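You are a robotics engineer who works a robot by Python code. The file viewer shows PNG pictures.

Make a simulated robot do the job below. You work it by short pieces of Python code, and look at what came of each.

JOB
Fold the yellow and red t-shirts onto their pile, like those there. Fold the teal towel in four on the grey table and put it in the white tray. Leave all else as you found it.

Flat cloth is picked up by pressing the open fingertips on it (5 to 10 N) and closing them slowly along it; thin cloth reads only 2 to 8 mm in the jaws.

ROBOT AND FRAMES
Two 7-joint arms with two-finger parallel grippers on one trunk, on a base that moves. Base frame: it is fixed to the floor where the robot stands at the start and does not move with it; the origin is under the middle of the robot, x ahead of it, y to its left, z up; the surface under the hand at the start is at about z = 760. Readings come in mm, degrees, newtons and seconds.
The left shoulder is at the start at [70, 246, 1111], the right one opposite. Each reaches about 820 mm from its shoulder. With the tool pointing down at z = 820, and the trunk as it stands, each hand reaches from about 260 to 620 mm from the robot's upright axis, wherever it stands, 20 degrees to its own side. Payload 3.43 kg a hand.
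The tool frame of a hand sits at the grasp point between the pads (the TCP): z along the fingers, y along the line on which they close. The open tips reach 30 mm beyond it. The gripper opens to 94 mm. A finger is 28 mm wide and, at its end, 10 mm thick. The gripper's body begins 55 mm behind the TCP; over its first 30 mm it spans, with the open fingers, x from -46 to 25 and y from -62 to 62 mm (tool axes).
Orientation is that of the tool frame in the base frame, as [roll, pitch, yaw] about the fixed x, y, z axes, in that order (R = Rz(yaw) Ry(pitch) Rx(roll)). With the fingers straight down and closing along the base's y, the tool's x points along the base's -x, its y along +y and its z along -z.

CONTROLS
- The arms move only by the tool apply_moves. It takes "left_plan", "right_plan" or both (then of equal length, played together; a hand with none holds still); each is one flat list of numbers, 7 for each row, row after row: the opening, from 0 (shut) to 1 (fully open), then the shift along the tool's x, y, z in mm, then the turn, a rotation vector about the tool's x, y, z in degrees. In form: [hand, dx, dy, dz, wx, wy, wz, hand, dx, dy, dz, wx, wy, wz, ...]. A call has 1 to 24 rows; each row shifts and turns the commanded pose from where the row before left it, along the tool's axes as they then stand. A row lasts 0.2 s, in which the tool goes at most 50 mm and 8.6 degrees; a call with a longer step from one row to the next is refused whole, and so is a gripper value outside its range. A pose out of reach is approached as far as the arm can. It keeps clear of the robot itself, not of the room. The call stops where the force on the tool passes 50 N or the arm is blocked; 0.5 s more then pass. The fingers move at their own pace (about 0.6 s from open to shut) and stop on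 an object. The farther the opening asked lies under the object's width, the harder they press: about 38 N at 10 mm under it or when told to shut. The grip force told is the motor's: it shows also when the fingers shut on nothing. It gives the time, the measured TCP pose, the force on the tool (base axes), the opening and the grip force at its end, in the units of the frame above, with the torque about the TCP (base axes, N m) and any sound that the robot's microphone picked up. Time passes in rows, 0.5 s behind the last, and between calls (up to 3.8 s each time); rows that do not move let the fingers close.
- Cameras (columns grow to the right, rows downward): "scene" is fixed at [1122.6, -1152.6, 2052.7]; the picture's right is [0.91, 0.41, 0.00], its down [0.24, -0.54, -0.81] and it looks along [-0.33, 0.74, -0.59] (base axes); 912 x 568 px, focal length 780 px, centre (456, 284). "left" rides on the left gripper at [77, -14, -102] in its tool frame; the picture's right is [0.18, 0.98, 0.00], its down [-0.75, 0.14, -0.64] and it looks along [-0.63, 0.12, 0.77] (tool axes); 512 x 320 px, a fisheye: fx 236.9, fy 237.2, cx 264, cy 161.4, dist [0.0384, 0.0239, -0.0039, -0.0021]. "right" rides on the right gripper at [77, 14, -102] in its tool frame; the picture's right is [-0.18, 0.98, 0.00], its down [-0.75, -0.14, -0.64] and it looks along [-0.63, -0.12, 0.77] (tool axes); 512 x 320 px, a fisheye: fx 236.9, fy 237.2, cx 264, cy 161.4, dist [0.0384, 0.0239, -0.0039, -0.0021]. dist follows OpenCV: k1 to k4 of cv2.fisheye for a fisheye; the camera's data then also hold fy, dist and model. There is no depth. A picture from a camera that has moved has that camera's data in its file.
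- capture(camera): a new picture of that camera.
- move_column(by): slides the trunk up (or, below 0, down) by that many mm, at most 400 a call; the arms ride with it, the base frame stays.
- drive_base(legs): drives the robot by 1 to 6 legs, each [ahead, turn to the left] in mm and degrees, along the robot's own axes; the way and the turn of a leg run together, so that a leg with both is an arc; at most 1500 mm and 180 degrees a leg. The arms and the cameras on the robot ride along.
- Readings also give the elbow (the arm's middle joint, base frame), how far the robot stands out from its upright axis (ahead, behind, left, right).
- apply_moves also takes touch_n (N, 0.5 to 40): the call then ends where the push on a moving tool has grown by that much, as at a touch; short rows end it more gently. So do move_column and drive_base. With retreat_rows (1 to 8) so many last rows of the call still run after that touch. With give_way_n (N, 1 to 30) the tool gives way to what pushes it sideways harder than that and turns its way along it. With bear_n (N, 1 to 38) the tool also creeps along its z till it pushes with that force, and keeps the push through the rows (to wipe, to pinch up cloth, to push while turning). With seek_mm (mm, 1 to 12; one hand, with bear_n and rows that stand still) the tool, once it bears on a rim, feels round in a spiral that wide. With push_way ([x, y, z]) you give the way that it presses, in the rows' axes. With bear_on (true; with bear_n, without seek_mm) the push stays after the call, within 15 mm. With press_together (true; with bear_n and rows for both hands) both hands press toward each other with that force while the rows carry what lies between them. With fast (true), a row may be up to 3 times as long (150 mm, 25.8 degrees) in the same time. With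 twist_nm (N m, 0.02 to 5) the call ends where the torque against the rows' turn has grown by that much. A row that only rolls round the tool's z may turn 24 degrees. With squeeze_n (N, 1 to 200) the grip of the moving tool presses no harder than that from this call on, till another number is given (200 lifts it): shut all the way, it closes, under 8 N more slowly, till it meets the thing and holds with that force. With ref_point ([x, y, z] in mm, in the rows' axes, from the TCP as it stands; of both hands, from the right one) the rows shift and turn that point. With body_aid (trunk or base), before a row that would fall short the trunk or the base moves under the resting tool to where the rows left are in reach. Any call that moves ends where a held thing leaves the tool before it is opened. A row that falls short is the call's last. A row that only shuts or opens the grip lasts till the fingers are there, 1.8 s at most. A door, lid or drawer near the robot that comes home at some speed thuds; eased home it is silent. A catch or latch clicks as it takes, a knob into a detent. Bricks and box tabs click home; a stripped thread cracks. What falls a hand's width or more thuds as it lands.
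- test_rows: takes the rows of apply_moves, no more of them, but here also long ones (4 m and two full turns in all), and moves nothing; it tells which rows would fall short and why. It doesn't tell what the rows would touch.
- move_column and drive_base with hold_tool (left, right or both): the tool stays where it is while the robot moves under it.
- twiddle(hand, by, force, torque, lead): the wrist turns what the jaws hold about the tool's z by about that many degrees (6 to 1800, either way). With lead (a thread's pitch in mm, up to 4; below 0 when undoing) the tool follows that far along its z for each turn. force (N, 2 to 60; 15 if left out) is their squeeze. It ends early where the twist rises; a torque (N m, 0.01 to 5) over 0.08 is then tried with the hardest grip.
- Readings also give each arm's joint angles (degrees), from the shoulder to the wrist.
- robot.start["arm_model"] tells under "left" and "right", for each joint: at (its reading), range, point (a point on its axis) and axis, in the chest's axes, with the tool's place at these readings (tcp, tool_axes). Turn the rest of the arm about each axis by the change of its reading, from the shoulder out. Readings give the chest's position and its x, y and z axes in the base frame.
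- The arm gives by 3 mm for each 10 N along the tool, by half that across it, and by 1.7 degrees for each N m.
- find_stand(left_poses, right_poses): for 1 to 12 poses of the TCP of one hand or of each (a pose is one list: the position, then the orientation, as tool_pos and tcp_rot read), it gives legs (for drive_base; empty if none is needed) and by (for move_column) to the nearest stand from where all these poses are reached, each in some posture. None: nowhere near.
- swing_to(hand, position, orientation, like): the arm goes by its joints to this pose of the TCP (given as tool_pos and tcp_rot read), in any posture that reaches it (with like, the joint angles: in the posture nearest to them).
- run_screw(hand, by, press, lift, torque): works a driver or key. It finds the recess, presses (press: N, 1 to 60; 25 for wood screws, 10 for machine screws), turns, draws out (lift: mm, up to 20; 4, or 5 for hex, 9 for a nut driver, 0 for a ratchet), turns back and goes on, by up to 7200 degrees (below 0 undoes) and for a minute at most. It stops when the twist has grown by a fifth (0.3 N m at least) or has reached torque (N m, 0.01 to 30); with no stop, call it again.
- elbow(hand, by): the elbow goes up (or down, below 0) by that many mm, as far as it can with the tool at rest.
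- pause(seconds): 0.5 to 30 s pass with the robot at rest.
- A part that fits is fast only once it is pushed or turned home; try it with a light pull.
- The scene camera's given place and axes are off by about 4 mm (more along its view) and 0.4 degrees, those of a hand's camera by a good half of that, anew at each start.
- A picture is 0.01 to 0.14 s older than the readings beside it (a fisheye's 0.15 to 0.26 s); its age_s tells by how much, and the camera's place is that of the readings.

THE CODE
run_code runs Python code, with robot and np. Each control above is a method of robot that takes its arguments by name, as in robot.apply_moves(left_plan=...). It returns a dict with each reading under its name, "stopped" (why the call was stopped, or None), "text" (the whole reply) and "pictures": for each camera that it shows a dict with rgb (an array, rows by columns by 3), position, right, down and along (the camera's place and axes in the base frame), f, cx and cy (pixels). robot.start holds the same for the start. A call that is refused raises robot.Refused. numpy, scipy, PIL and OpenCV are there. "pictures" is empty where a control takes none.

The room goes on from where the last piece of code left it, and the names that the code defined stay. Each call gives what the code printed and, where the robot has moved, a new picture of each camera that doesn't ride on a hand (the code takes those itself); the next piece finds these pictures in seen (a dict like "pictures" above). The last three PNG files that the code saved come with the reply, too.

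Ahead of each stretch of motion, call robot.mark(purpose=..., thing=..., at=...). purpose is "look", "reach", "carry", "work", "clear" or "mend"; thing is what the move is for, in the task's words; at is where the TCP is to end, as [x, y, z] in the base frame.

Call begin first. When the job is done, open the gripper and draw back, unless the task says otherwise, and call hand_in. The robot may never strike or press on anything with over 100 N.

Request:
begin()

```text
The code runs in /workdir/runs/start0.
time: 0.0
left_tool_pos: [475.1, 344.8, 1346.1]
left_tcp_rot: [-179.9, 0.0, 179.9]
left_ft_force: [0.0, 0.0, 0.0]
left_ft_torque: [0.0, 0.0, 0.0]
left_width: 93.9
left_gripper_force: 0.1
left_joint angles: [160.3, 0.6, -21.5, 47.3, 124.7, 151.0, 99.8]
left_elbow: [194.0, 260.0, 1374.0]
right_tool_pos: [495.4, -44.0, 1296.4]
right_tcp_rot: [-179.8, 0.0, -179.9]
right_ft_force: [0.0, 0.0, 0.0]
right_ft_torque: [0.0, 0.0, 0.0]
right_width: 93.9
right_gripper_force: 0.1
right_joint angles: [152.0, -8.0, 32.5, 42.9, 45.0, -140.3, 83.5]
right_elbow: [226.0, -190.0, 1350.0]
trunk travel left (down, up): [-691.0, 149.0]
robot x, y, heading: [-2.3, 3.7, -0.1]
stands out: [540.0, 270.0, 410.0, 310.0]
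chest position: [0.2, 0.1, 1110.6]
chest axes: [[1.0, 0.0, -0.0002], [0.0, 1.0, 0.0], [0.0002, 0.0, 1.0]]
at 0 s; pictures: scene
```

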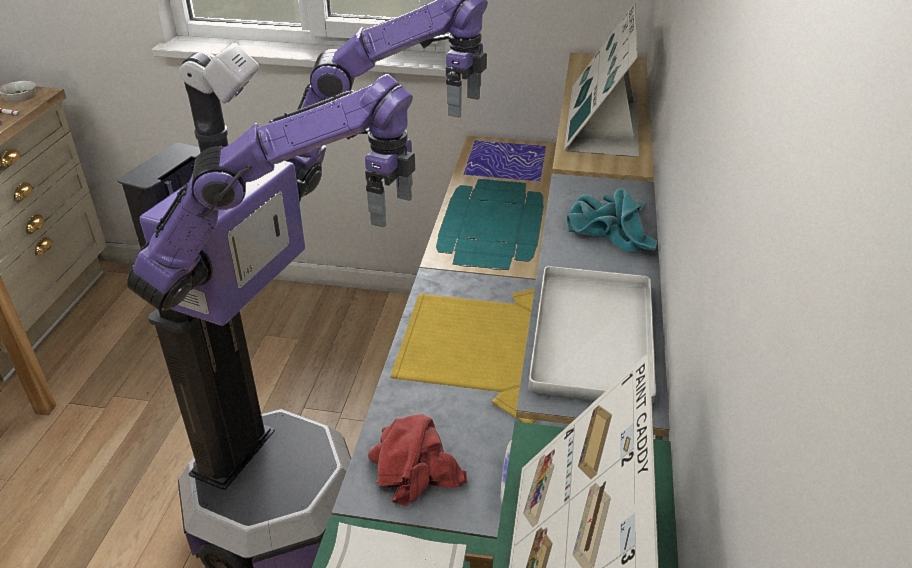

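```python
from PIL import Image
import cv2, json
print(robot.start.keys())
for k,v in robot.start.items():
    if k not in('pictures','text'): print(k, v)
P={}
for c in ['scene','left','right']:
    r=robot.capture(camera=c)
    p=r['pictures'][c]; P[c]=p
    print(c,{k:v for k,v in p.items() if k!='rgb'})
    im=Image.fromarray(p['rgb'])
    s=2
    im.resize((im.width*s,im.height*s),Image.LANCZOS).save(f'{c}0.png')
```

```text
dict_keys(['stopped', 'text', 'time', 'left_tool_pos', 'left_tcp_rot', 'left_ft_force', 'left_ft_torque', 'left_width', 'left_gripper_force', 'left_joint angles', 'left_elbow', 'right_tool_pos', 'right_tcp_rot', 'right_ft_force', 'right_ft_torque', 'right_width', 'right_gripper_force', 'right_joint angles', 'right_elbow', 'trunk travel left (down, up)', 'robot x, y, heading', 'stands out', 'chest position', 'chest axes', 'pictures', 'arm_model'])
stopped None
time 0.0
left_tool_pos [475.1, 344.8, 1346.1]
left_tcp_rot [-179.9, 0.0, 179.9]
left_ft_force [0.0, 0.0, 0.0]
left_ft_torque [0.0, 0.0, 0.0]
left_width 93.9
left_gripper_force 0.1
left_joint angles [160.3, 0.6, -21.5, 47.3, 124.7, 151.0, 99.8]
left_elbow [194.0, 260.0, 1374.0]
right_tool_pos [495.4, -44.0, 1296.4]
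right_tcp_rot [-179.8, 0.0, -179.9]
right_ft_force [0.0, 0.0, 0.0]
right_ft_torque [0.0, 0.0, 0.0]
right_width 93.9
right_gripper_force 0.1
right_joint angles [152.0, -8.0, 32.5, 42.9, 45.0, -140.3, 83.5]
right_elbow [226.0, -190.0, 1350.0]
trunk travel left (down, up) [-691.0, 149.0]
robot x, y, heading [-2.3, 3.7, -0.1]
stands out [540.0, 270.0, 410.0, 310.0]
chest position [0.2, 0.1, 1110.6]
chest axes [[1.0, 0.0, -0.0002], [0.0, 1.0, 0.0], [0.0002, 0.0, 1.0]]
arm_model {'left': {'at': [160.3, 0.55, -21.48, 47.31, 124.68, 150.97, 99.79], 'range': [[-66.0, 170.0], [-23.0, 147.0], [-147.0, 147.0], [2.0, 144.0], [-164.0, 164.0], [-164.0, 164.0], [-172.0, 172.0]], 'point': [[69.8, 177.0, 0.1], [69.8, 246.2, 0.1], [99.1, 247.1, 81.9], [193.4, 259.9, 263.3], [276.4, 282.2, 333.6], [474.7, 344.9, 425.7], [474.7, 344.9, 370.7]], 'axis': [[0.0, -1.0, 0.0], [-0.9415, 0.0, 0.337], [-0.337, -0.0096, -0.9415], [-0.3478, 0.9305, 0.115], [-0.8716, -0.2757, -0.4053], [-0.8533, 0.1488, 0.4998], [-0.0003, 0.0013, 1.0]], 'slides': [False, False, False, False, False, False, False], 'tcp': [474.7, 344.7, 235.7], 'tool_axes': [[-1.0, 0.001, -0.0003], [0.001, 1.0, -0.0013], [0.0003, -0.0013, -1.0]]}, 'right': {'at': [151.98, -8.01, 32.5, 42.93, 44.99, -140.29, 83.49], 'range': [[-66.0, 170.0], [-23.0, 147.0], [-147.0, 147.0], [2.0, 144.0], [-164.0, 164.0], [-164.0, 164.0], [-172.0, 172.0]], 'point': [[69.8, -177.1, 0.1], [69.8, -246.3, 0.1], [110.2, -234.2, 76.0], [225.5, -190.2, 239.5], [307.7, -149.2, 302.0], [495.0, -43.6, 376.0], [495.0, -43.7, 321.0]], 'axis': [[0.0, -1.0, 0.0], [0.8829, 0.0, -0.4696], [0.4651, 0.1393, 0.8742], [-0.5296, 0.8351, 0.1486], [0.8237, 0.4645, 0.3253], [0.8604, -0.0987, -0.5], [-0.0001, -0.0027, -1.0]], 'slides': [False, False, False, False, False, False, False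], 'tcp': [495.0, -44.1, 186.0], 'tool_axes': [[-1.0, -0.001, 0.0001], [-0.001, 1.0, -0.0027], [-0.0001, -0.0027, -1.0]]}}
scene {'position': array([ 1122.6, -1152.6,  2052.7]), 'right': array([0.9142, 0.4052, 0.    ]), 'down': array([ 0.2402, -0.542 , -0.8053]), 'along': array([-0.3263,  0.7362, -0.5929]), 'f': 780.3, 'cx': 456.0, 'cy': 284.0, 'age_s': 0.091}
left {'position': array([ 397.9,  331. , 1447.2]), 'right': array([-1.834e-01,  9.830e-01, -6.000e-04]), 'down': array([0.7543, 0.1412, 0.6412]), 'along': array([ 0.6304,  0.1171, -0.7674]), 'f': 236.9, 'cx': 264.0, 'cy': 161.4, 'fy': 237.2, 'dist': array([ 0.0384,  0.0239, -0.0039, -0.0021]), 'model': 'fisheye', 'age_s': 0.202}
right {'position': array([ 419.5,  -28.5, 1398.3]), 'right': array([ 0.1828,  0.9832, -0.0025]), 'down': array([ 0.7546, -0.1387,  0.6414]), 'along': array([ 0.6302, -0.1192, -0.7673]), 'f': 236.9, 'cx': 264.0, 'cy': 161.4, 'fy': 237.2, 'dist': array([ 0.0384,  0.0239, -0.0039, -0.0021]), 'model': 'fisheye', 'age_s': 0.21}
at 0 s; pictures: scene0.png, left0.png, right0.png
```

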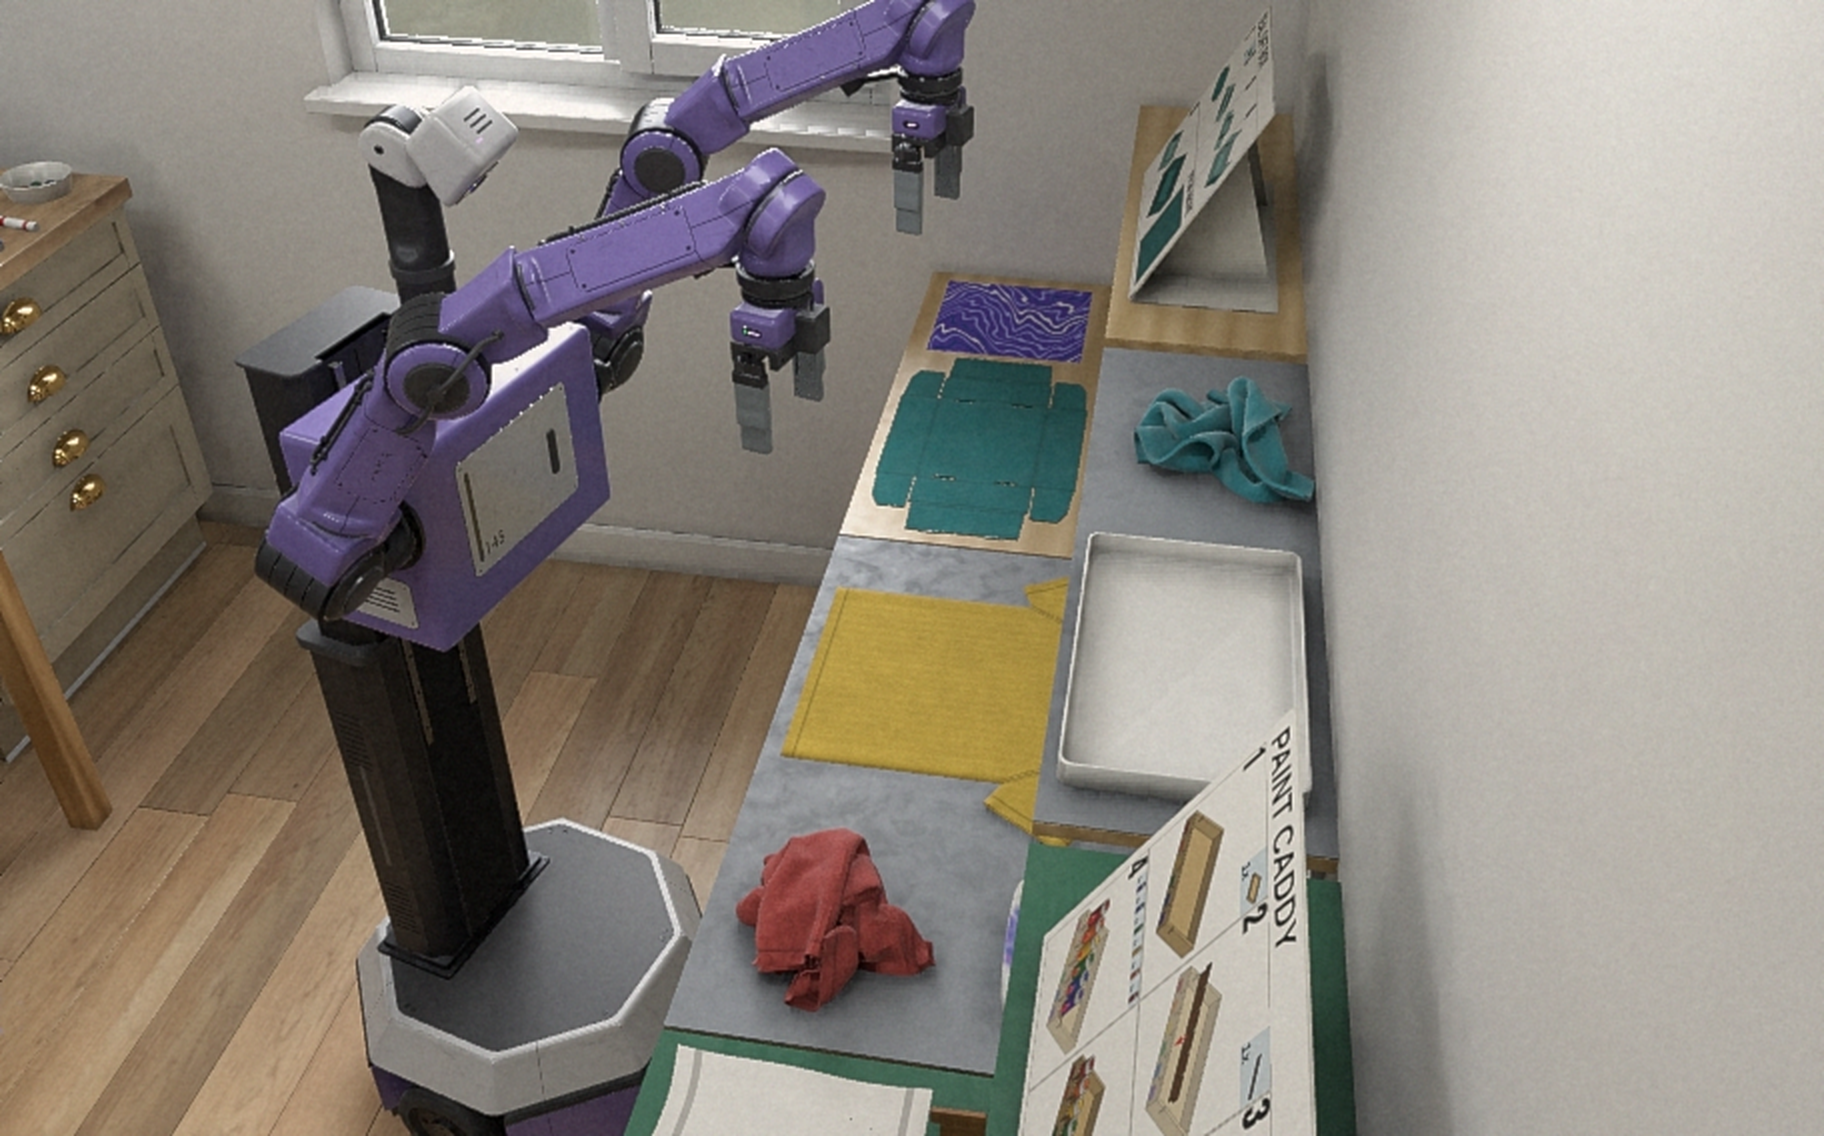

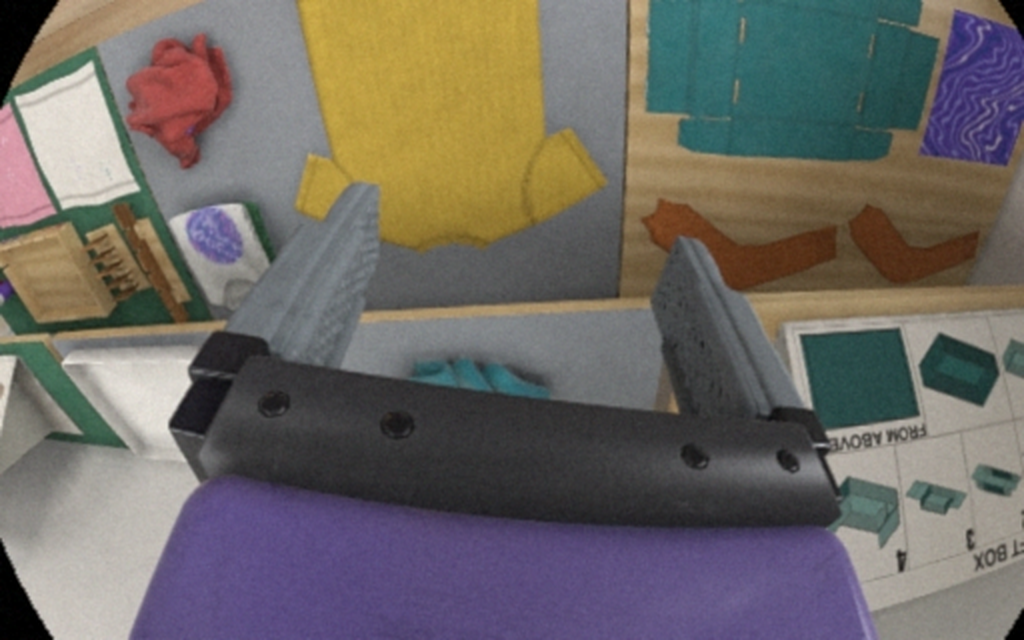

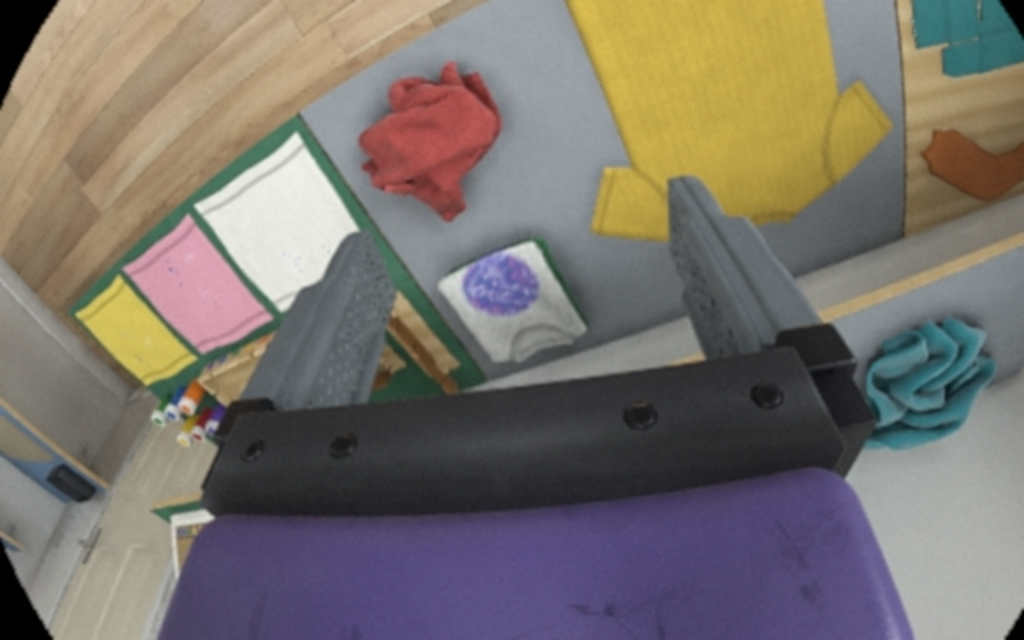

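```python
from scipy.spatial.transform import Rotation as Rot
from PIL import ImageDraw
def proj(p,X):
    X=np.asarray(X,float); d=X-p['position']
    x=d@p['right']; y=d@p['down']; z=d@p['along']
    if p.get('model')=='fisheye':
        r=np.hypot(x,y); th=np.arctan2(r,z); k=p['dist']
        td=th*(1+k[0]*th**2+k[1]*th**4+k[2]*th**6+k[3]*th**8)
        s=td/np.maximum(r,1e-9)
        u=p['cx']+p['f']*x*s; v=p['cy']+p['fy']*y*s
        bad=th>1.5
        return np.stack([np.where(bad,-1e4,u),np.where(bad,-1e4,v)],-1)
    return np.stack([p['cx']+p['f']*x/z,p['cy']+p['f']*y/z],-1)
def ray(p,u,v):
    if p.get('model')=='fisheye':
        a=(u-p['cx'])/p['f']; b=(v-p['cy'])/p['fy']; td=np.hypot(a,b); k=p['dist']; th=td
        for i in range(20):
            th=th-(th*(1+k[0]*th**2+k[1]*th**4+k[2]*th**6+k[3]*th**8)-td)/(1+3*k[0]*th**2+5*k[1]*th**4+7*k[2]*th**6+9*k[3]*th**8)
        s=np.sin(th)/max(td,1e-9)
        d=a*s*p['right']+b*s*p['down']+np.cos(th)*p['along']
    else:
        d=(u-p['cx'])/p['f']*p['right']+(v-p['cy'])/p['f']*p['down']+p['along']
    return d/np.linalg.norm(d)
def onz(p,u,v,z):
    d=ray(p,u,v); t=(z-p['position'][2])/d[2]; return p['position']+t*d
def tri(*obs):
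    A=np.zeros((3,3)); b=np.zeros(3)
    for p,u,v in obs:
        d=ray(p,u,v); M=np.eye(3)-np.outer(d,d); A+=M; b+=M@p['position']
    X=np.linalg.solve(A,b)
    e=[np.linalg.norm(np.cross(X-p['position'],ray(p,u,v))) for p,u,v in obs]
    return X.round(1),np.round(e,1)
def top(p,z,xr=(200,950),yr=(-600,550),s=1.0,grid=50,name=None,pts=None):
    # top view: up=+x, left=+y
    W=int((yr[1]-yr[0])*s); H=int((xr[1]-xr[0])*s)
    yy=yr[1]-(np.arange(W)+.5)/s; xx=xr[1]-(np.arange(H)+.5)/s
    Y,X=np.meshgrid(yy,xx)
    uv=proj(p,np.stack([X,Y,np.full_like(X,z)],-1)).astype(np.float32)
    im=cv2.remap(p['rgb'],uv[...,0]-.5,uv[...,1]-.5,cv2.INTER_CUBIC)
    I=Image.fromarray(im).convert('RGBA')
    if grid:
        ov=Image.new('RGBA',I.size,(0,0,0,0)); d=ImageDraw.Draw(ov)
        for x in range(int(np.ceil(xr[0]/grid)*grid),int(xr[1]),grid):
            r=(xr[1]-x)*s; d.line([(0,r),(W,r)],fill=(255,255,255,60 if x%100 else 100)); d.text((2,r-10),str(x),fill=(255,255,0,255))
        for y in range(int(np.ceil(yr[0]/grid)*grid),int(yr[1]),grid):
            c=(yr[1]-y)*s; d.line([(c,0),(c,H)],fill=(255,255,255,60 if y%100 else 100)); d.text((c+2,2),str(y),fill=(255,255,0,255))
        if pts is not None:
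            for q in pts:
                r=(xr[1]-q[0])*s; c=(yr[1]-q[1])*s; d.ellipse([c-3,r-3,c+3,r+3],outline=(0,255,0,255))
        I=Image.alpha_composite(I,ov)
    I=I.convert('RGB')
    if name: I.save(name)
    return I
for c in P: top(P[c],760,name=f't_{c}.png',s=1.2,yr=(-650,600))
```

```text
at 0 s; pictures: t_scene.png, t_left.png, t_right.png
```

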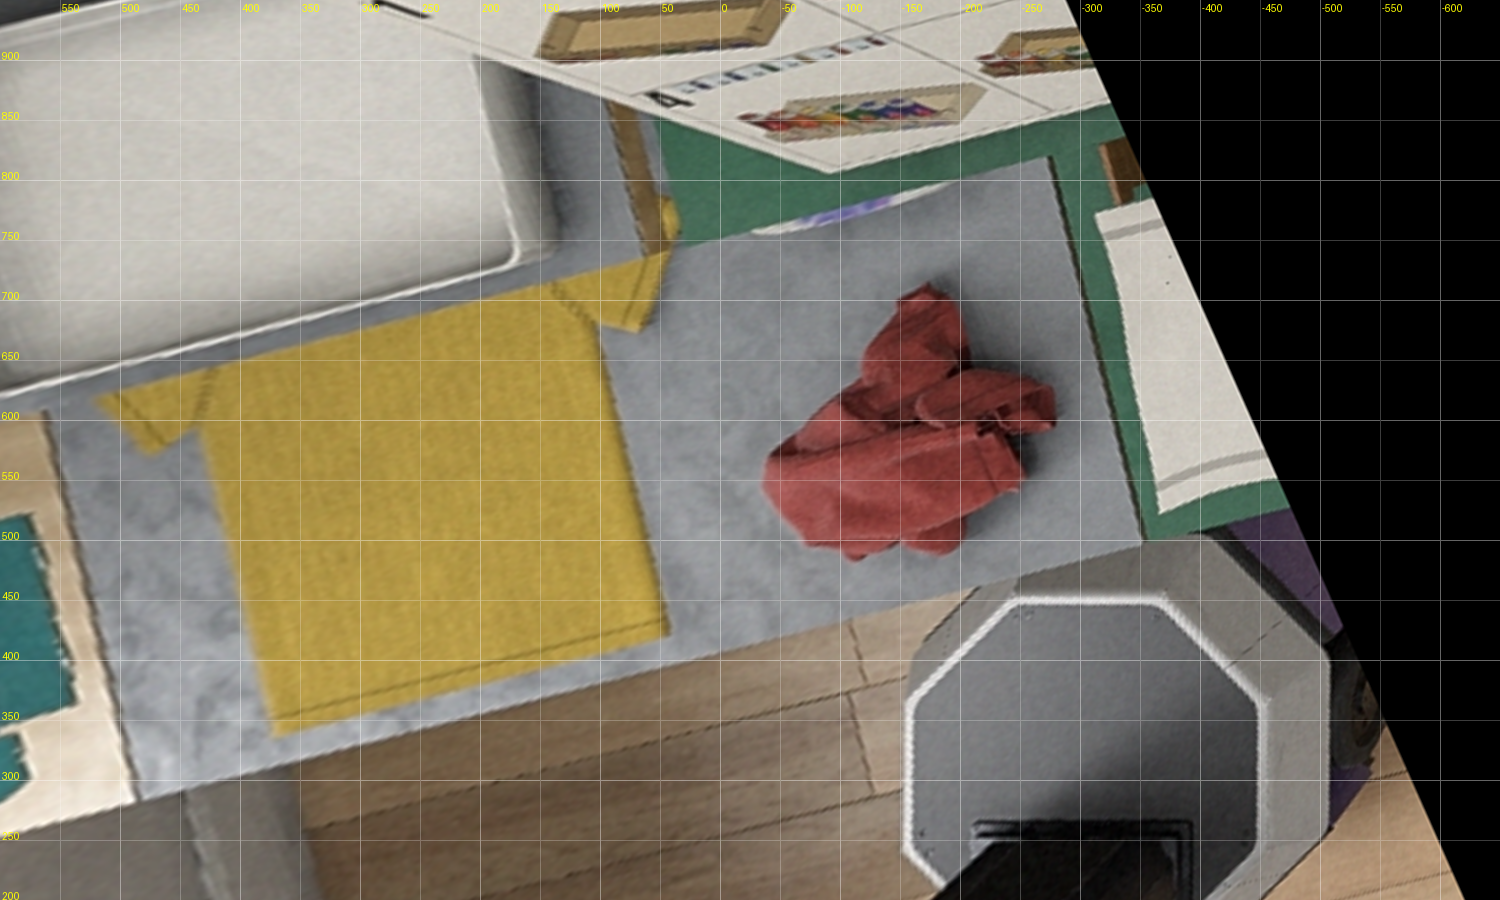

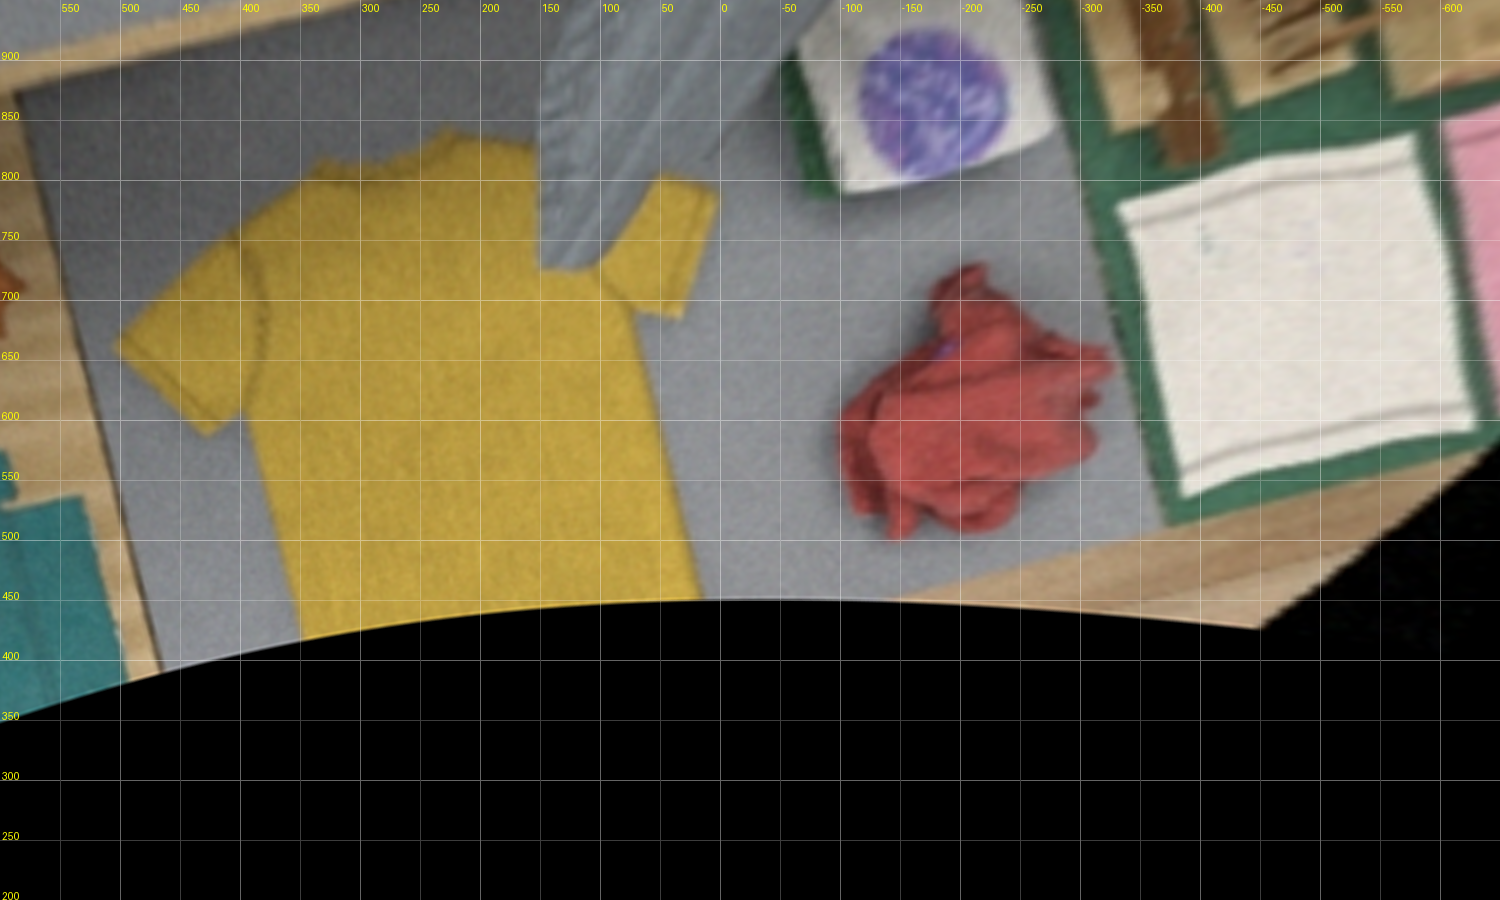

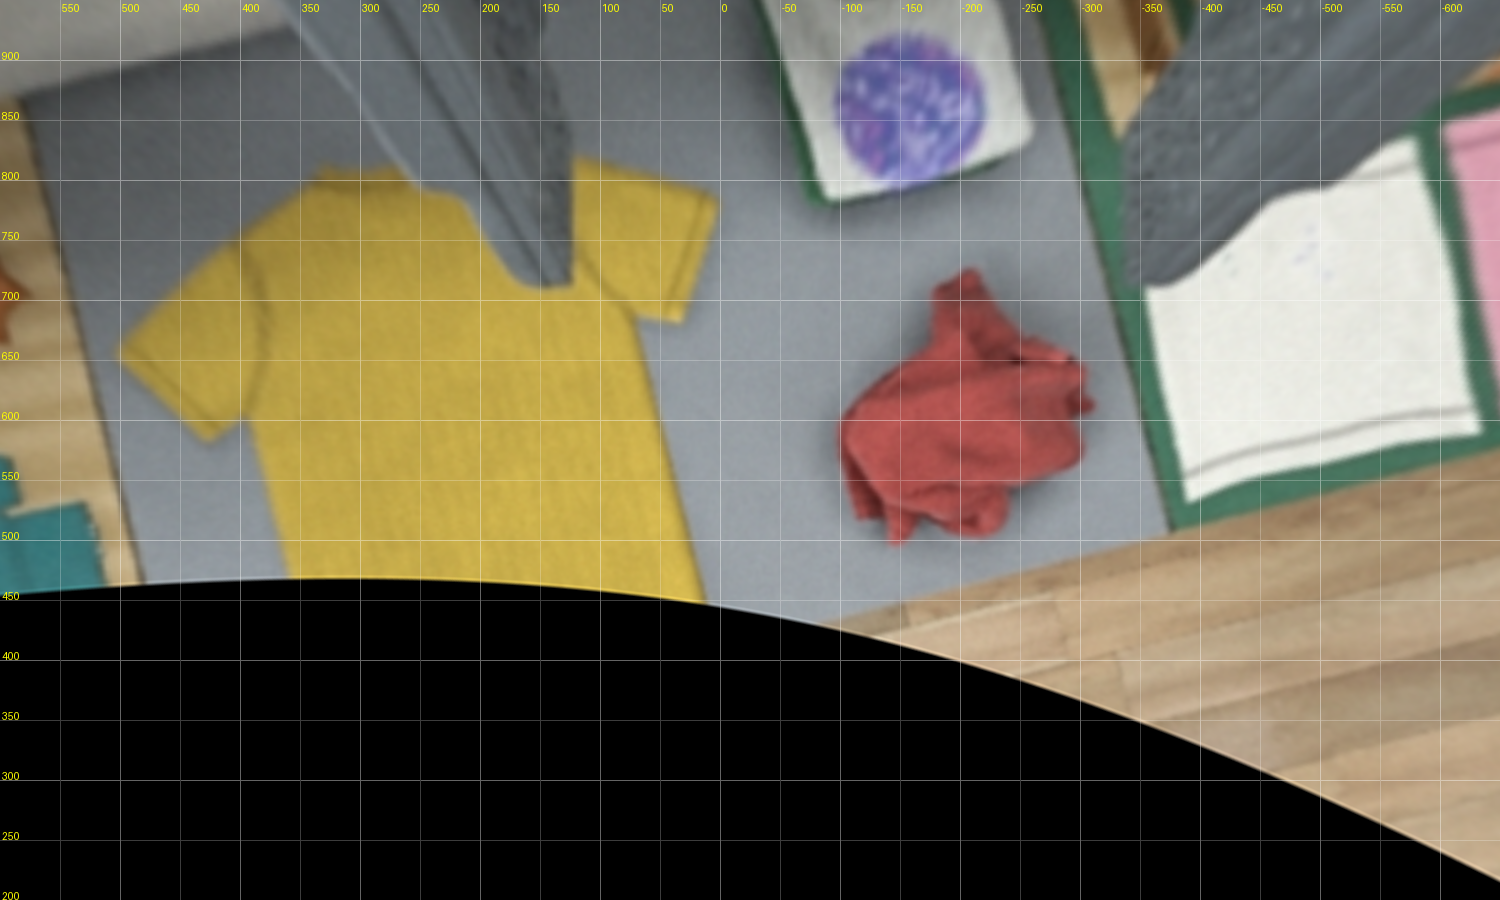

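```python
def crop(p,box,s,name,grid=20):
    im=Image.fromarray(p['rgb']).crop(box); im=im.resize((im.width*s,im.height*s),Image.BICUBIC).convert('RGBA')
    ov=Image.new('RGBA',im.size,(0,0,0,0)); d=ImageDraw.Draw(ov)
    if grid:
        for u in range(-(-box[0]//grid)*grid,box[2],grid):
            d.line([((u-box[0])*s,0),((u-box[0])*s,im.height)],fill=(255,255,255,50)); d.text(((u-box[0])*s+2,2),str(u),fill=(255,0,255,255))
        for v in range(-(-box[1]//grid)*grid,box[3],grid):
            d.line([(0,(v-box[1])*s),(im.width,(v-box[1])*s)],fill=(255,255,255,50)); d.text((2,(v-box[1])*s+2),str(v),fill=(255,0,255,255))
    Image.alpha_composite(im,ov).convert('RGB').save(name)
def avgcap(c,n=6):
    ps=[robot.capture(camera=c)['pictures'][c] for i in range(n)]
    p=dict(ps[-1]); p['rgb']=np.mean([q['rgb'].astype(float) for q in ps],0).round().astype(np.uint8); return p
P0={c:avgcap(c) for c in ['scene','left','right']}
crop(P0['scene'],(320,160,700,568),3,'a.png')
crop(P0['left'],(0,0,512,260),3,'b.png')
crop(P0['right'],(100,0,512,260),4,'c.png')
```

```text
at 0 s; pictures: a.png, b.png, c.png
```

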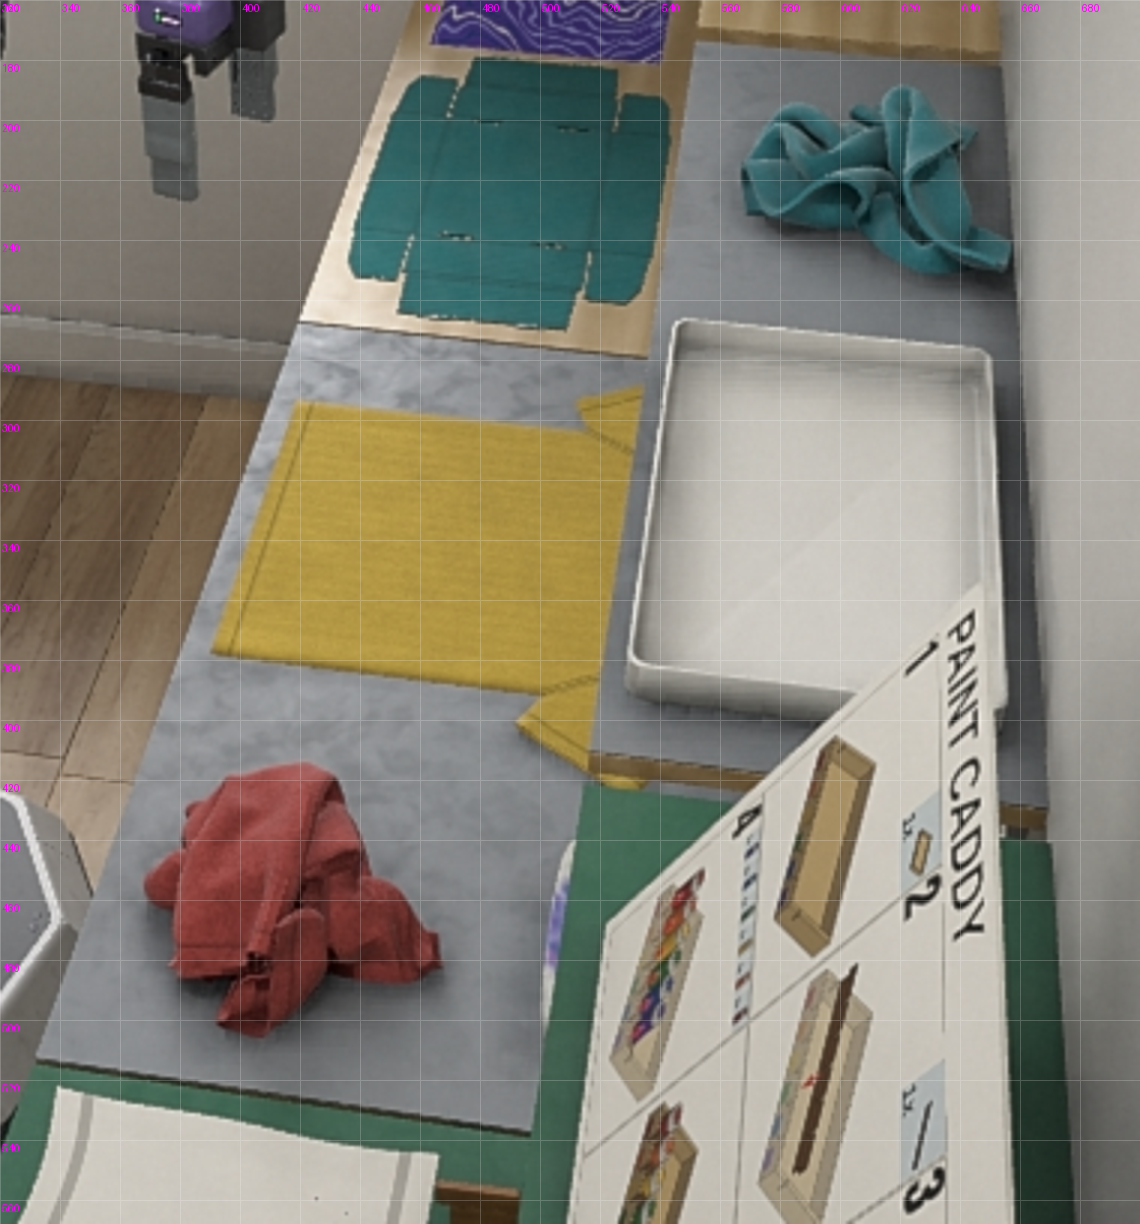

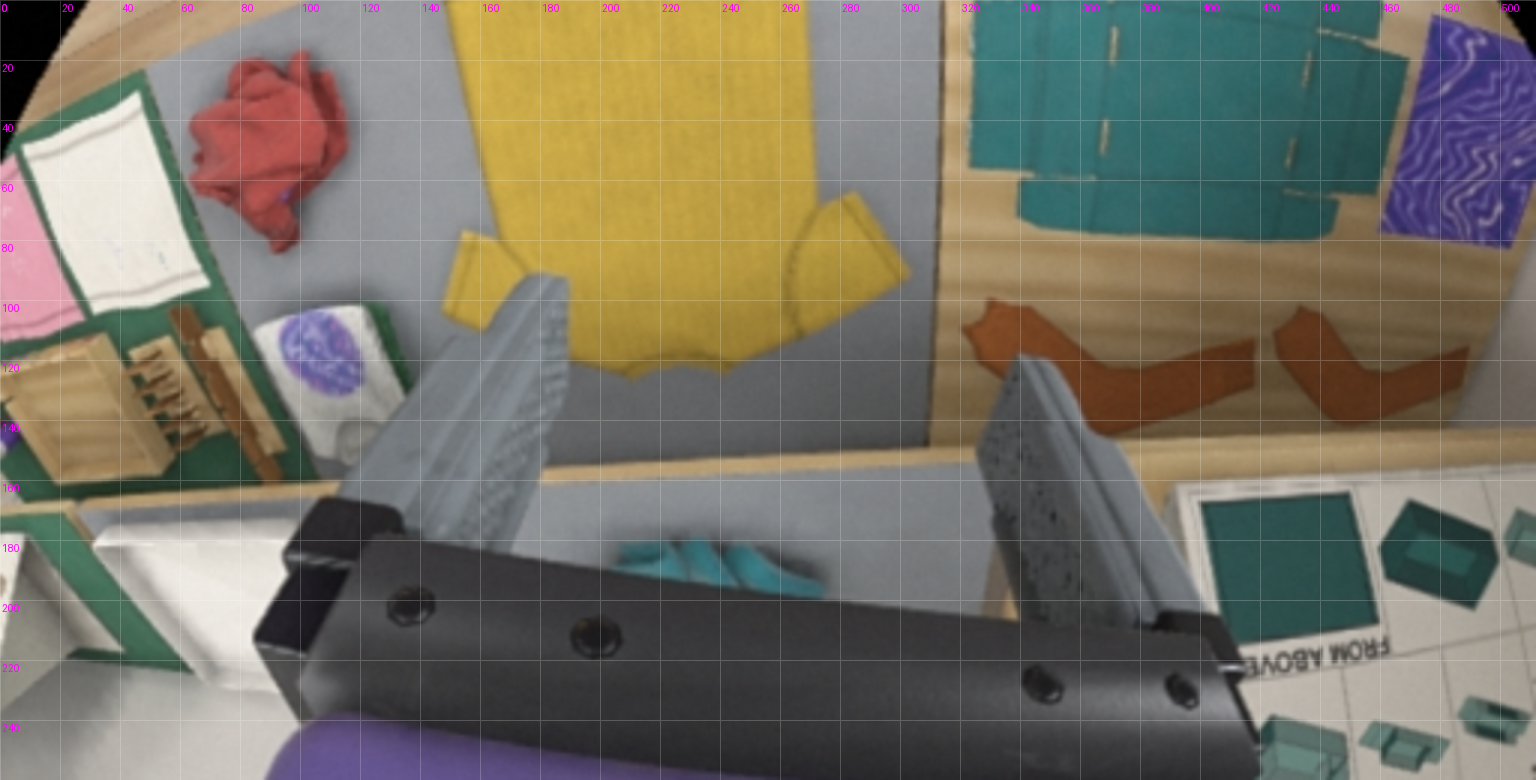

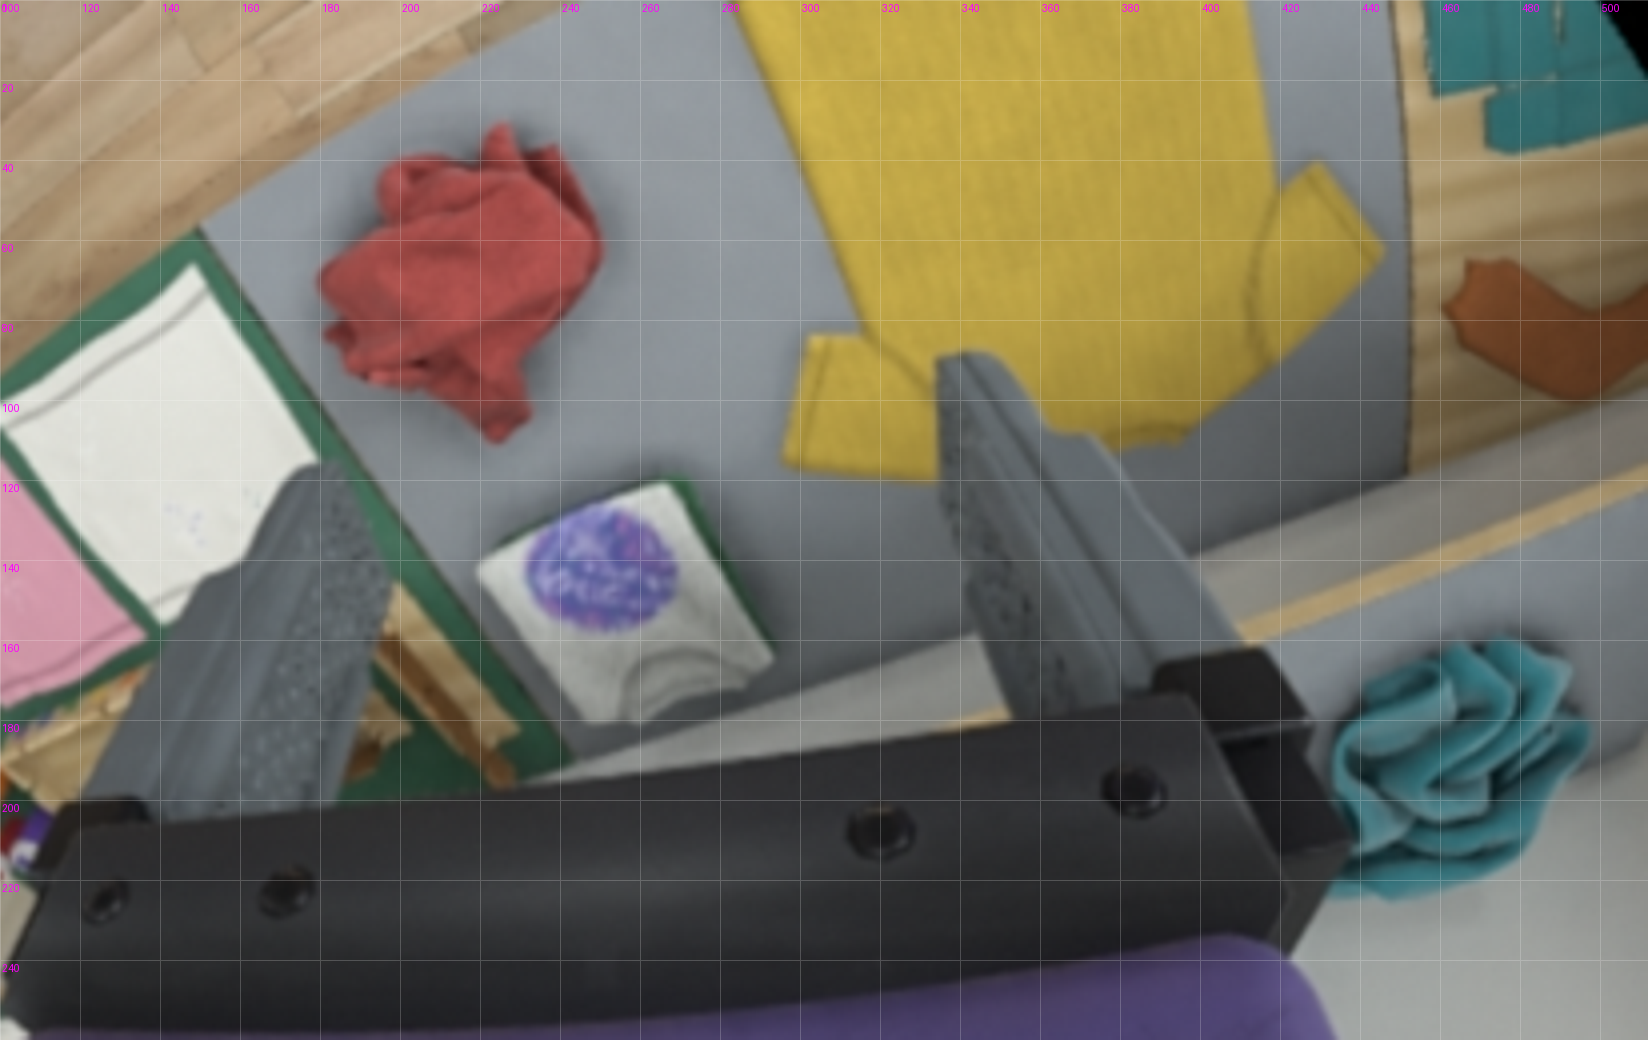

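```python
S,L,R_=P0['scene'],P0['left'],P0['right']
F={'slvR':[(492,401.3),(154.3,77),(302.5,83.75)],'slvL':[(512,294),(285.3,64),(430,40)],'tabFR':[(332,513.3),(47.7,22.7),(149.5,56)],
'wh1':[(339.3,522),(46.3,30.3),(148.25,65.75)],'wh2':[(466,544.7),(70,95.3),None],'pu1':[(540.7,180.7),(460,77.3),None],'pu2':[(463.3,174.7),(477.7,4.7),None],
'shelfFR':[(516.7,410),(25,170),None],'trayFR':[(530,380),(32.3,181),None],
'pileNL':[None,(366/3,304/3),(100+668/4,483/4)],'pileNR':[None,(254/3,328/3),(100+477/4,570/4)],'slvL2':[None,(911/3,272/3),(100+1386/4,250/4)],'slvR2':[None,(443/3,312/3),(100+783/4,465/4)],'tabBL':[None,(928/3,447/3),(100+1407/4,476/4)]}
for k,v in F.items():
    obs=[(p,)+tuple(q) for p,q in zip([S,L,R_],v) if q is not None]
    print(k,*tri(*obs), ' | hands', tri(*obs[1:])[0] if len(obs)==3 else '', [onz(*o,760).round(0)[:2] for o in obs])
for h in ['left','right']:
    pos=np.array(robot.start[h+'_tool_pos'])
    print(h,[proj(S,pos+np.array([dx,dy,-30])).round(1) for dy in(-52,52) for dx in(-14,14)])
crop(S,(350,60,500,240),6,'a.png',10)
```

```text
slvR [677.5  38.3 780.8] [7.9 2.5 8.9]  | hands [682.8  32.6 760.9] [array([674.,  67.]), array([685.,  32.]), array([681.,  33.])]
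slvL [579.9 424.1 785.6] [11.1  1.5 11.8]  | hands [583.2 428.8 760.9] [array([571., 473.]), array([586., 429.]), array([581., 429.])]
tabFR [ 505.  -363.4  773.5] [1.  4.1 4.1]  | hands [ 507.7 -376.9  755.8] [array([ 498., -354.]), array([ 509., -373.]), array([ 505., -375.])]
wh1 [ 529.8 -376.3  774.7] [1.5 5.4 5.2]  | hands [ 535.  -396.5  748.9] [array([ 522., -366.]), array([ 535., -385.]), array([ 531., -390.])]
wh2 [ 774.1 -320.4  772.1] [0.4 0.4]  | hands  [array([ 771., -312.]), array([ 781., -332.])]
pu1 [ 455.4 1014.8  805.5] [11.2 11.2]  | hands  [array([ 434., 1112.]), array([ 452., 1049.])]
pu2 [225.7 918.9 831.4] [4.5 4.5]  | hands  [array([ 176., 1044.]), array([202., 983.])]
shelfFR [ 835.9 -264.4 1105.7] [4.1 4.1]  | hands  [array([736.,  64.]), array([1270., -868.])]
trayFR [ 840.6 -213.4 1132.1] [3.4 3.4]  | hands  [array([730., 170.]), array([1355., -856.])]
pileNL [774.6 -86.9 778.8] [0.8 0.8]  | hands  [array([786., -99.]), array([784., -89.])]
pileNR [ 816.2 -248.3  790.5] [0. 0.]  | hands  [array([ 836., -275.]), array([ 836., -259.])]
slvL2 [655.5 504.3 760.1] [2.5 2.5]  | hands  [array([658., 505.]), array([653., 504.])]
slvR2 [785.4   1.3 759.1] [0.8 0.8]  | hands  [array([786.,   2.]), array([784.,   1.])]
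tabBL [875.3 589.8 754.8] [1.7 1.7]  | hands  [array([874., 588.]), array([869., 584.])]
left [array([447.3, 125.3]), array([459. , 127.5]), array([466. , 107.6]), array([477.3, 109.6])]
right [array([371.1, 233.8]), array([384.4, 237.1]), array([396.9, 207.6]), array([409.7, 210.6])]
at 0 s; pictures: a.png
```

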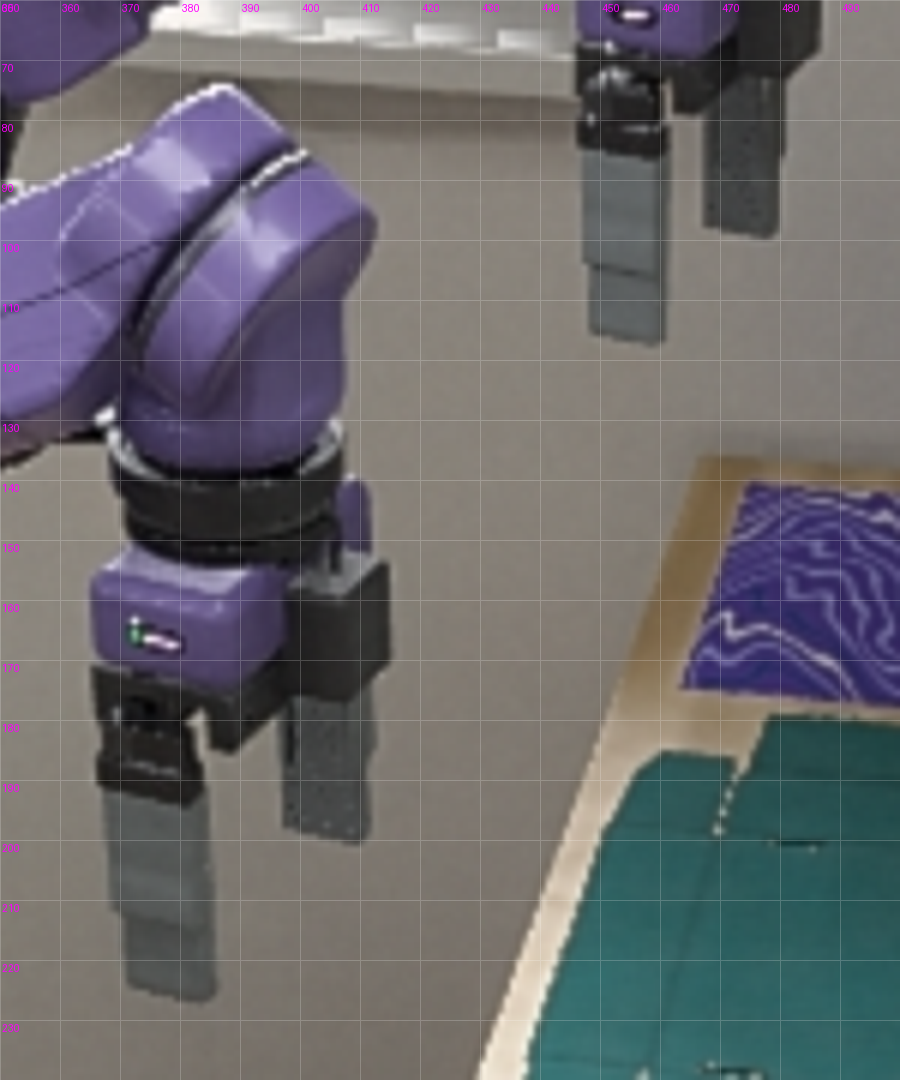

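```python
from scipy.optimize import least_squares
lp=np.array(robot.start['left_tool_pos']); rp=np.array(robot.start['right_tool_pos'])
cal=[(lp+[-14,-55,-30],(448.5,115.5)),(lp+[14,-55,-30],(460.5,117.5)),(lp+[-14,47,-30],(467,97.7)),(lp+[14,47,-30],(479.3,99.7)),
(rp+[-14,-55,-30],(371.3,224.5)),(rp+[14,-55,-30],(385.7,227)),(rp+[-14,47,-30],(397.2,197.7)),(rp+[14,47,-30],(411.3,200.5)),
([683,32.6,761],(492,401.3)),([583.2,428.8,761],(512,294)),([507,-374,760],(332,513.3)),([533,-388,760],(339.3,522)),([781,-332,760],(466,544.7)),([452,1049,760],(540.7,180.7)),([202,983,760],(463.3,174.7))]
def adj(p,w,t=np.zeros(3)):
    q=dict(p); Rm=Rot.from_rotvec(np.radians(w)).as_matrix()
    for k in('right','down','along'): q[k]=Rm@p[k]
    q['position']=p['position']+t; return q
def res(x):
    q=adj(S,x[:3],x[3:])
    return np.concatenate([np.concatenate([proj(q,X)-np.array(uv) for X,uv in cal]),x[3:]/6])
sol=least_squares(res,np.zeros(6)); print(sol.x, res(sol.x).round(1))
SC=sol.x
def fixS(p): return adj(p,SC[:3],SC[3:])
S2=fixS(S)
for k,v in F.items():
    if v[0] is None: continue
    obs=[(p,)+tuple(q) for p,q in zip([S2,L,R_],v) if q is not None]
    print(k,*tri(*obs))
for n,uv in {'tabFL':(420,267.3),'tabFR':(332,513.3),'tabR2':(496.7,537.3),'hemL':(418,293.3),'hemR':(390.3,377.7),'tabL2':(535.5,279)}.items(): print(n,onz(S2,*uv,760).round(1))
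```

```text
[-0.52044078 -0.44208617  0.09639638 -4.65223487  0.26403454 -4.27980616] [ 0.2 -0.4 -0.1 -0.1  0.2 -0.1 -0.8  0.   0.7 -0.5 -0.4  0.4  0.2  0.5
 -1.1  0.8 -0.8  1.  -0.2  0.3 -0.5 -1.3 -0.   0.1  1.3 -0.3  0.2 -0.1
  0.9 -0.4 -0.8  0.  -0.7]
slvR [682.9  33.4 762.4] [1.8 1.3 2.8]
slvL [583.3 428.8 761.6] [0.6 2.4 2.9]
tabFR [ 507.7 -375.2  757.7] [0.7 2.  2.7]
wh1 [ 533.  -388.2  759.3] [0.6 2.9 3. ]
wh2 [ 779.8 -332.9  759.7] [1. 1.]
pu1 [ 451.5 1049.6  759.4] [0.4 0.4]
pu2 [199.9 984.6 757.6] [1.6 1.6]
shelfFR [ 841.7 -277.6 1098.3] [0.9 0.9]
trayFR [ 846.5 -226.5 1124.6] [0.4 0.4]
tabFL [302.4 440.1 760. ]
tabFR [ 509.4 -376.3  760. ]
tabR2 [ 826.2 -294.6  760. ]
hemL [350.3 330.1 760. ]
hemR [434.9  10.3 760. ]
tabL2 [618.1 521.7 760. ]
at 0 s; pictures: none, as the robot has not moved
```

```python
TH=np.radians(14.3); O=np.array([508.,-376.,0]); RT=Rot.from_euler('z',TH).as_matrix()
def B(q): return np.asarray(q,float)@RT.T+O      # table -> base
def T(p): return (np.asarray(p,float)-O)@RT       # base -> table
def topT(p,z,ur=(-50,620),vr=(-80,900),s=1.5,grid=50,name=None,pts=None,gain=1.0):
    W=int((vr[1]-vr[0])*s); H=int((ur[1]-ur[0])*s)
    V,U=np.meshgrid(vr[1]-(np.arange(W)+.5)/s,ur[1]-(np.arange(H)+.5)/s)
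    uv=proj(p,B(np.stack([U,V,np.full_like(U,z)],-1))).astype(np.float32)
    im=cv2.remap(p['rgb'],uv[...,0]-.5,uv[...,1]-.5,cv2.INTER_CUBIC)
    im=np.clip(im.astype(float)*gain,0,255).astype(np.uint8)
    I=Image.fromarray(im).convert('RGBA')
    ov=Image.new('RGBA',I.size,(0,0,0,0)); d=ImageDraw.Draw(ov)
    if grid:
        for x in range(int(np.ceil(ur[0]/grid)*grid),int(ur[1]),grid):
            r=(ur[1]-x)*s; d.line([(0,r),(W,r)],fill=(255,255,255,45 if x%100 else 80)); d.text((2,r-10),str(x),fill=(0,255,255,255))
        for y in range(int(np.ceil(vr[0]/grid)*grid),int(vr[1]),grid):
            c=(vr[1]-y)*s; d.line([(c,0),(c,H)],fill=(255,255,255,45 if y%100 else 80)); d.text((c+2,2),str(y),fill=(0,255,255,255))
    if pts is not None:
        for q in pts:
            r=(ur[1]-q[0])*s; c=(vr[1]-q[1])*s; d.ellipse([c-3,r-3,c+3,r+3],outline=(0,255,0,255))
    I=Image.alpha_composite(I,ov).convert('RGB')
    if name: I.save(name)
    return I
def hcat(ims,name):
    W=sum(i.width for i in ims); H=max(i.height for i in ims); o=Image.new('RGB',(W,H)); x=0
    for i in ims: o.paste(i,(x,0)); x+=i.width
    o.save(name)
AM=robot.start['arm_model']
def fk(h,q):
    m=AM[h]; Rm=np.eye(3); t=np.zeros(3); pts=[]; axs=[]
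    for i in range(7):
        a=np.array(m['axis'][i]); a=a/np.linalg.norm(a); p=np.array(m['point'][i])
        pts.append(Rm@p+t); axs.append(Rm@a)
        Ri=Rot.from_rotvec(a*np.radians(q[i]-m['at'][i])).as_matrix()
        t=t+Rm@(p-Ri@p); Rm=Rm@Ri
    return Rm@np.array(m['tcp'])+t, Rm@np.array(m['tool_axes']).T, np.array(pts), np.array(axs)
for h in('left','right'):
    p,Rm,pts,_=fk(h,AM[h]['at']); print(p,np.linalg.norm(pts[3]-pts[1]),np.linalg.norm(pts[5]-pts[3]))
    for e in(2,20,45,90,144):
        q=list(AM[h]['at']); q[3]=e; pts=fk(h,q)[2]; print(e,np.linalg.norm(pts[5]-pts[1]).round())
topT(L,761,name='a.png')
hcat([topT(R_,788,ur=(280,620),vr=(-30,310),s=2.5,gain=1.3),topT(L,788,ur=(280,620),vr=(-30,310),s=2.5,gain=1.3)],'b.png')
topT(S2,1100,ur=(280,680),vr=(-80,900),name='c.png')
print(T([0,0,0]))
```

```text
[474.7 344.7 235.7] 291.0994503601819 335.7505770657736
2 625.0
20 625.0
45 599.0
90 484.0
144 253.0
[495.  -44.1 186. ] 291.03618331747 335.7887133302726
2 625.0
20 625.0
45 599.0
90 484.0
144 253.0
[-399.38836277  489.82541347    0.        ]
at 0 s; pictures: a.png, b.png, c.png
```

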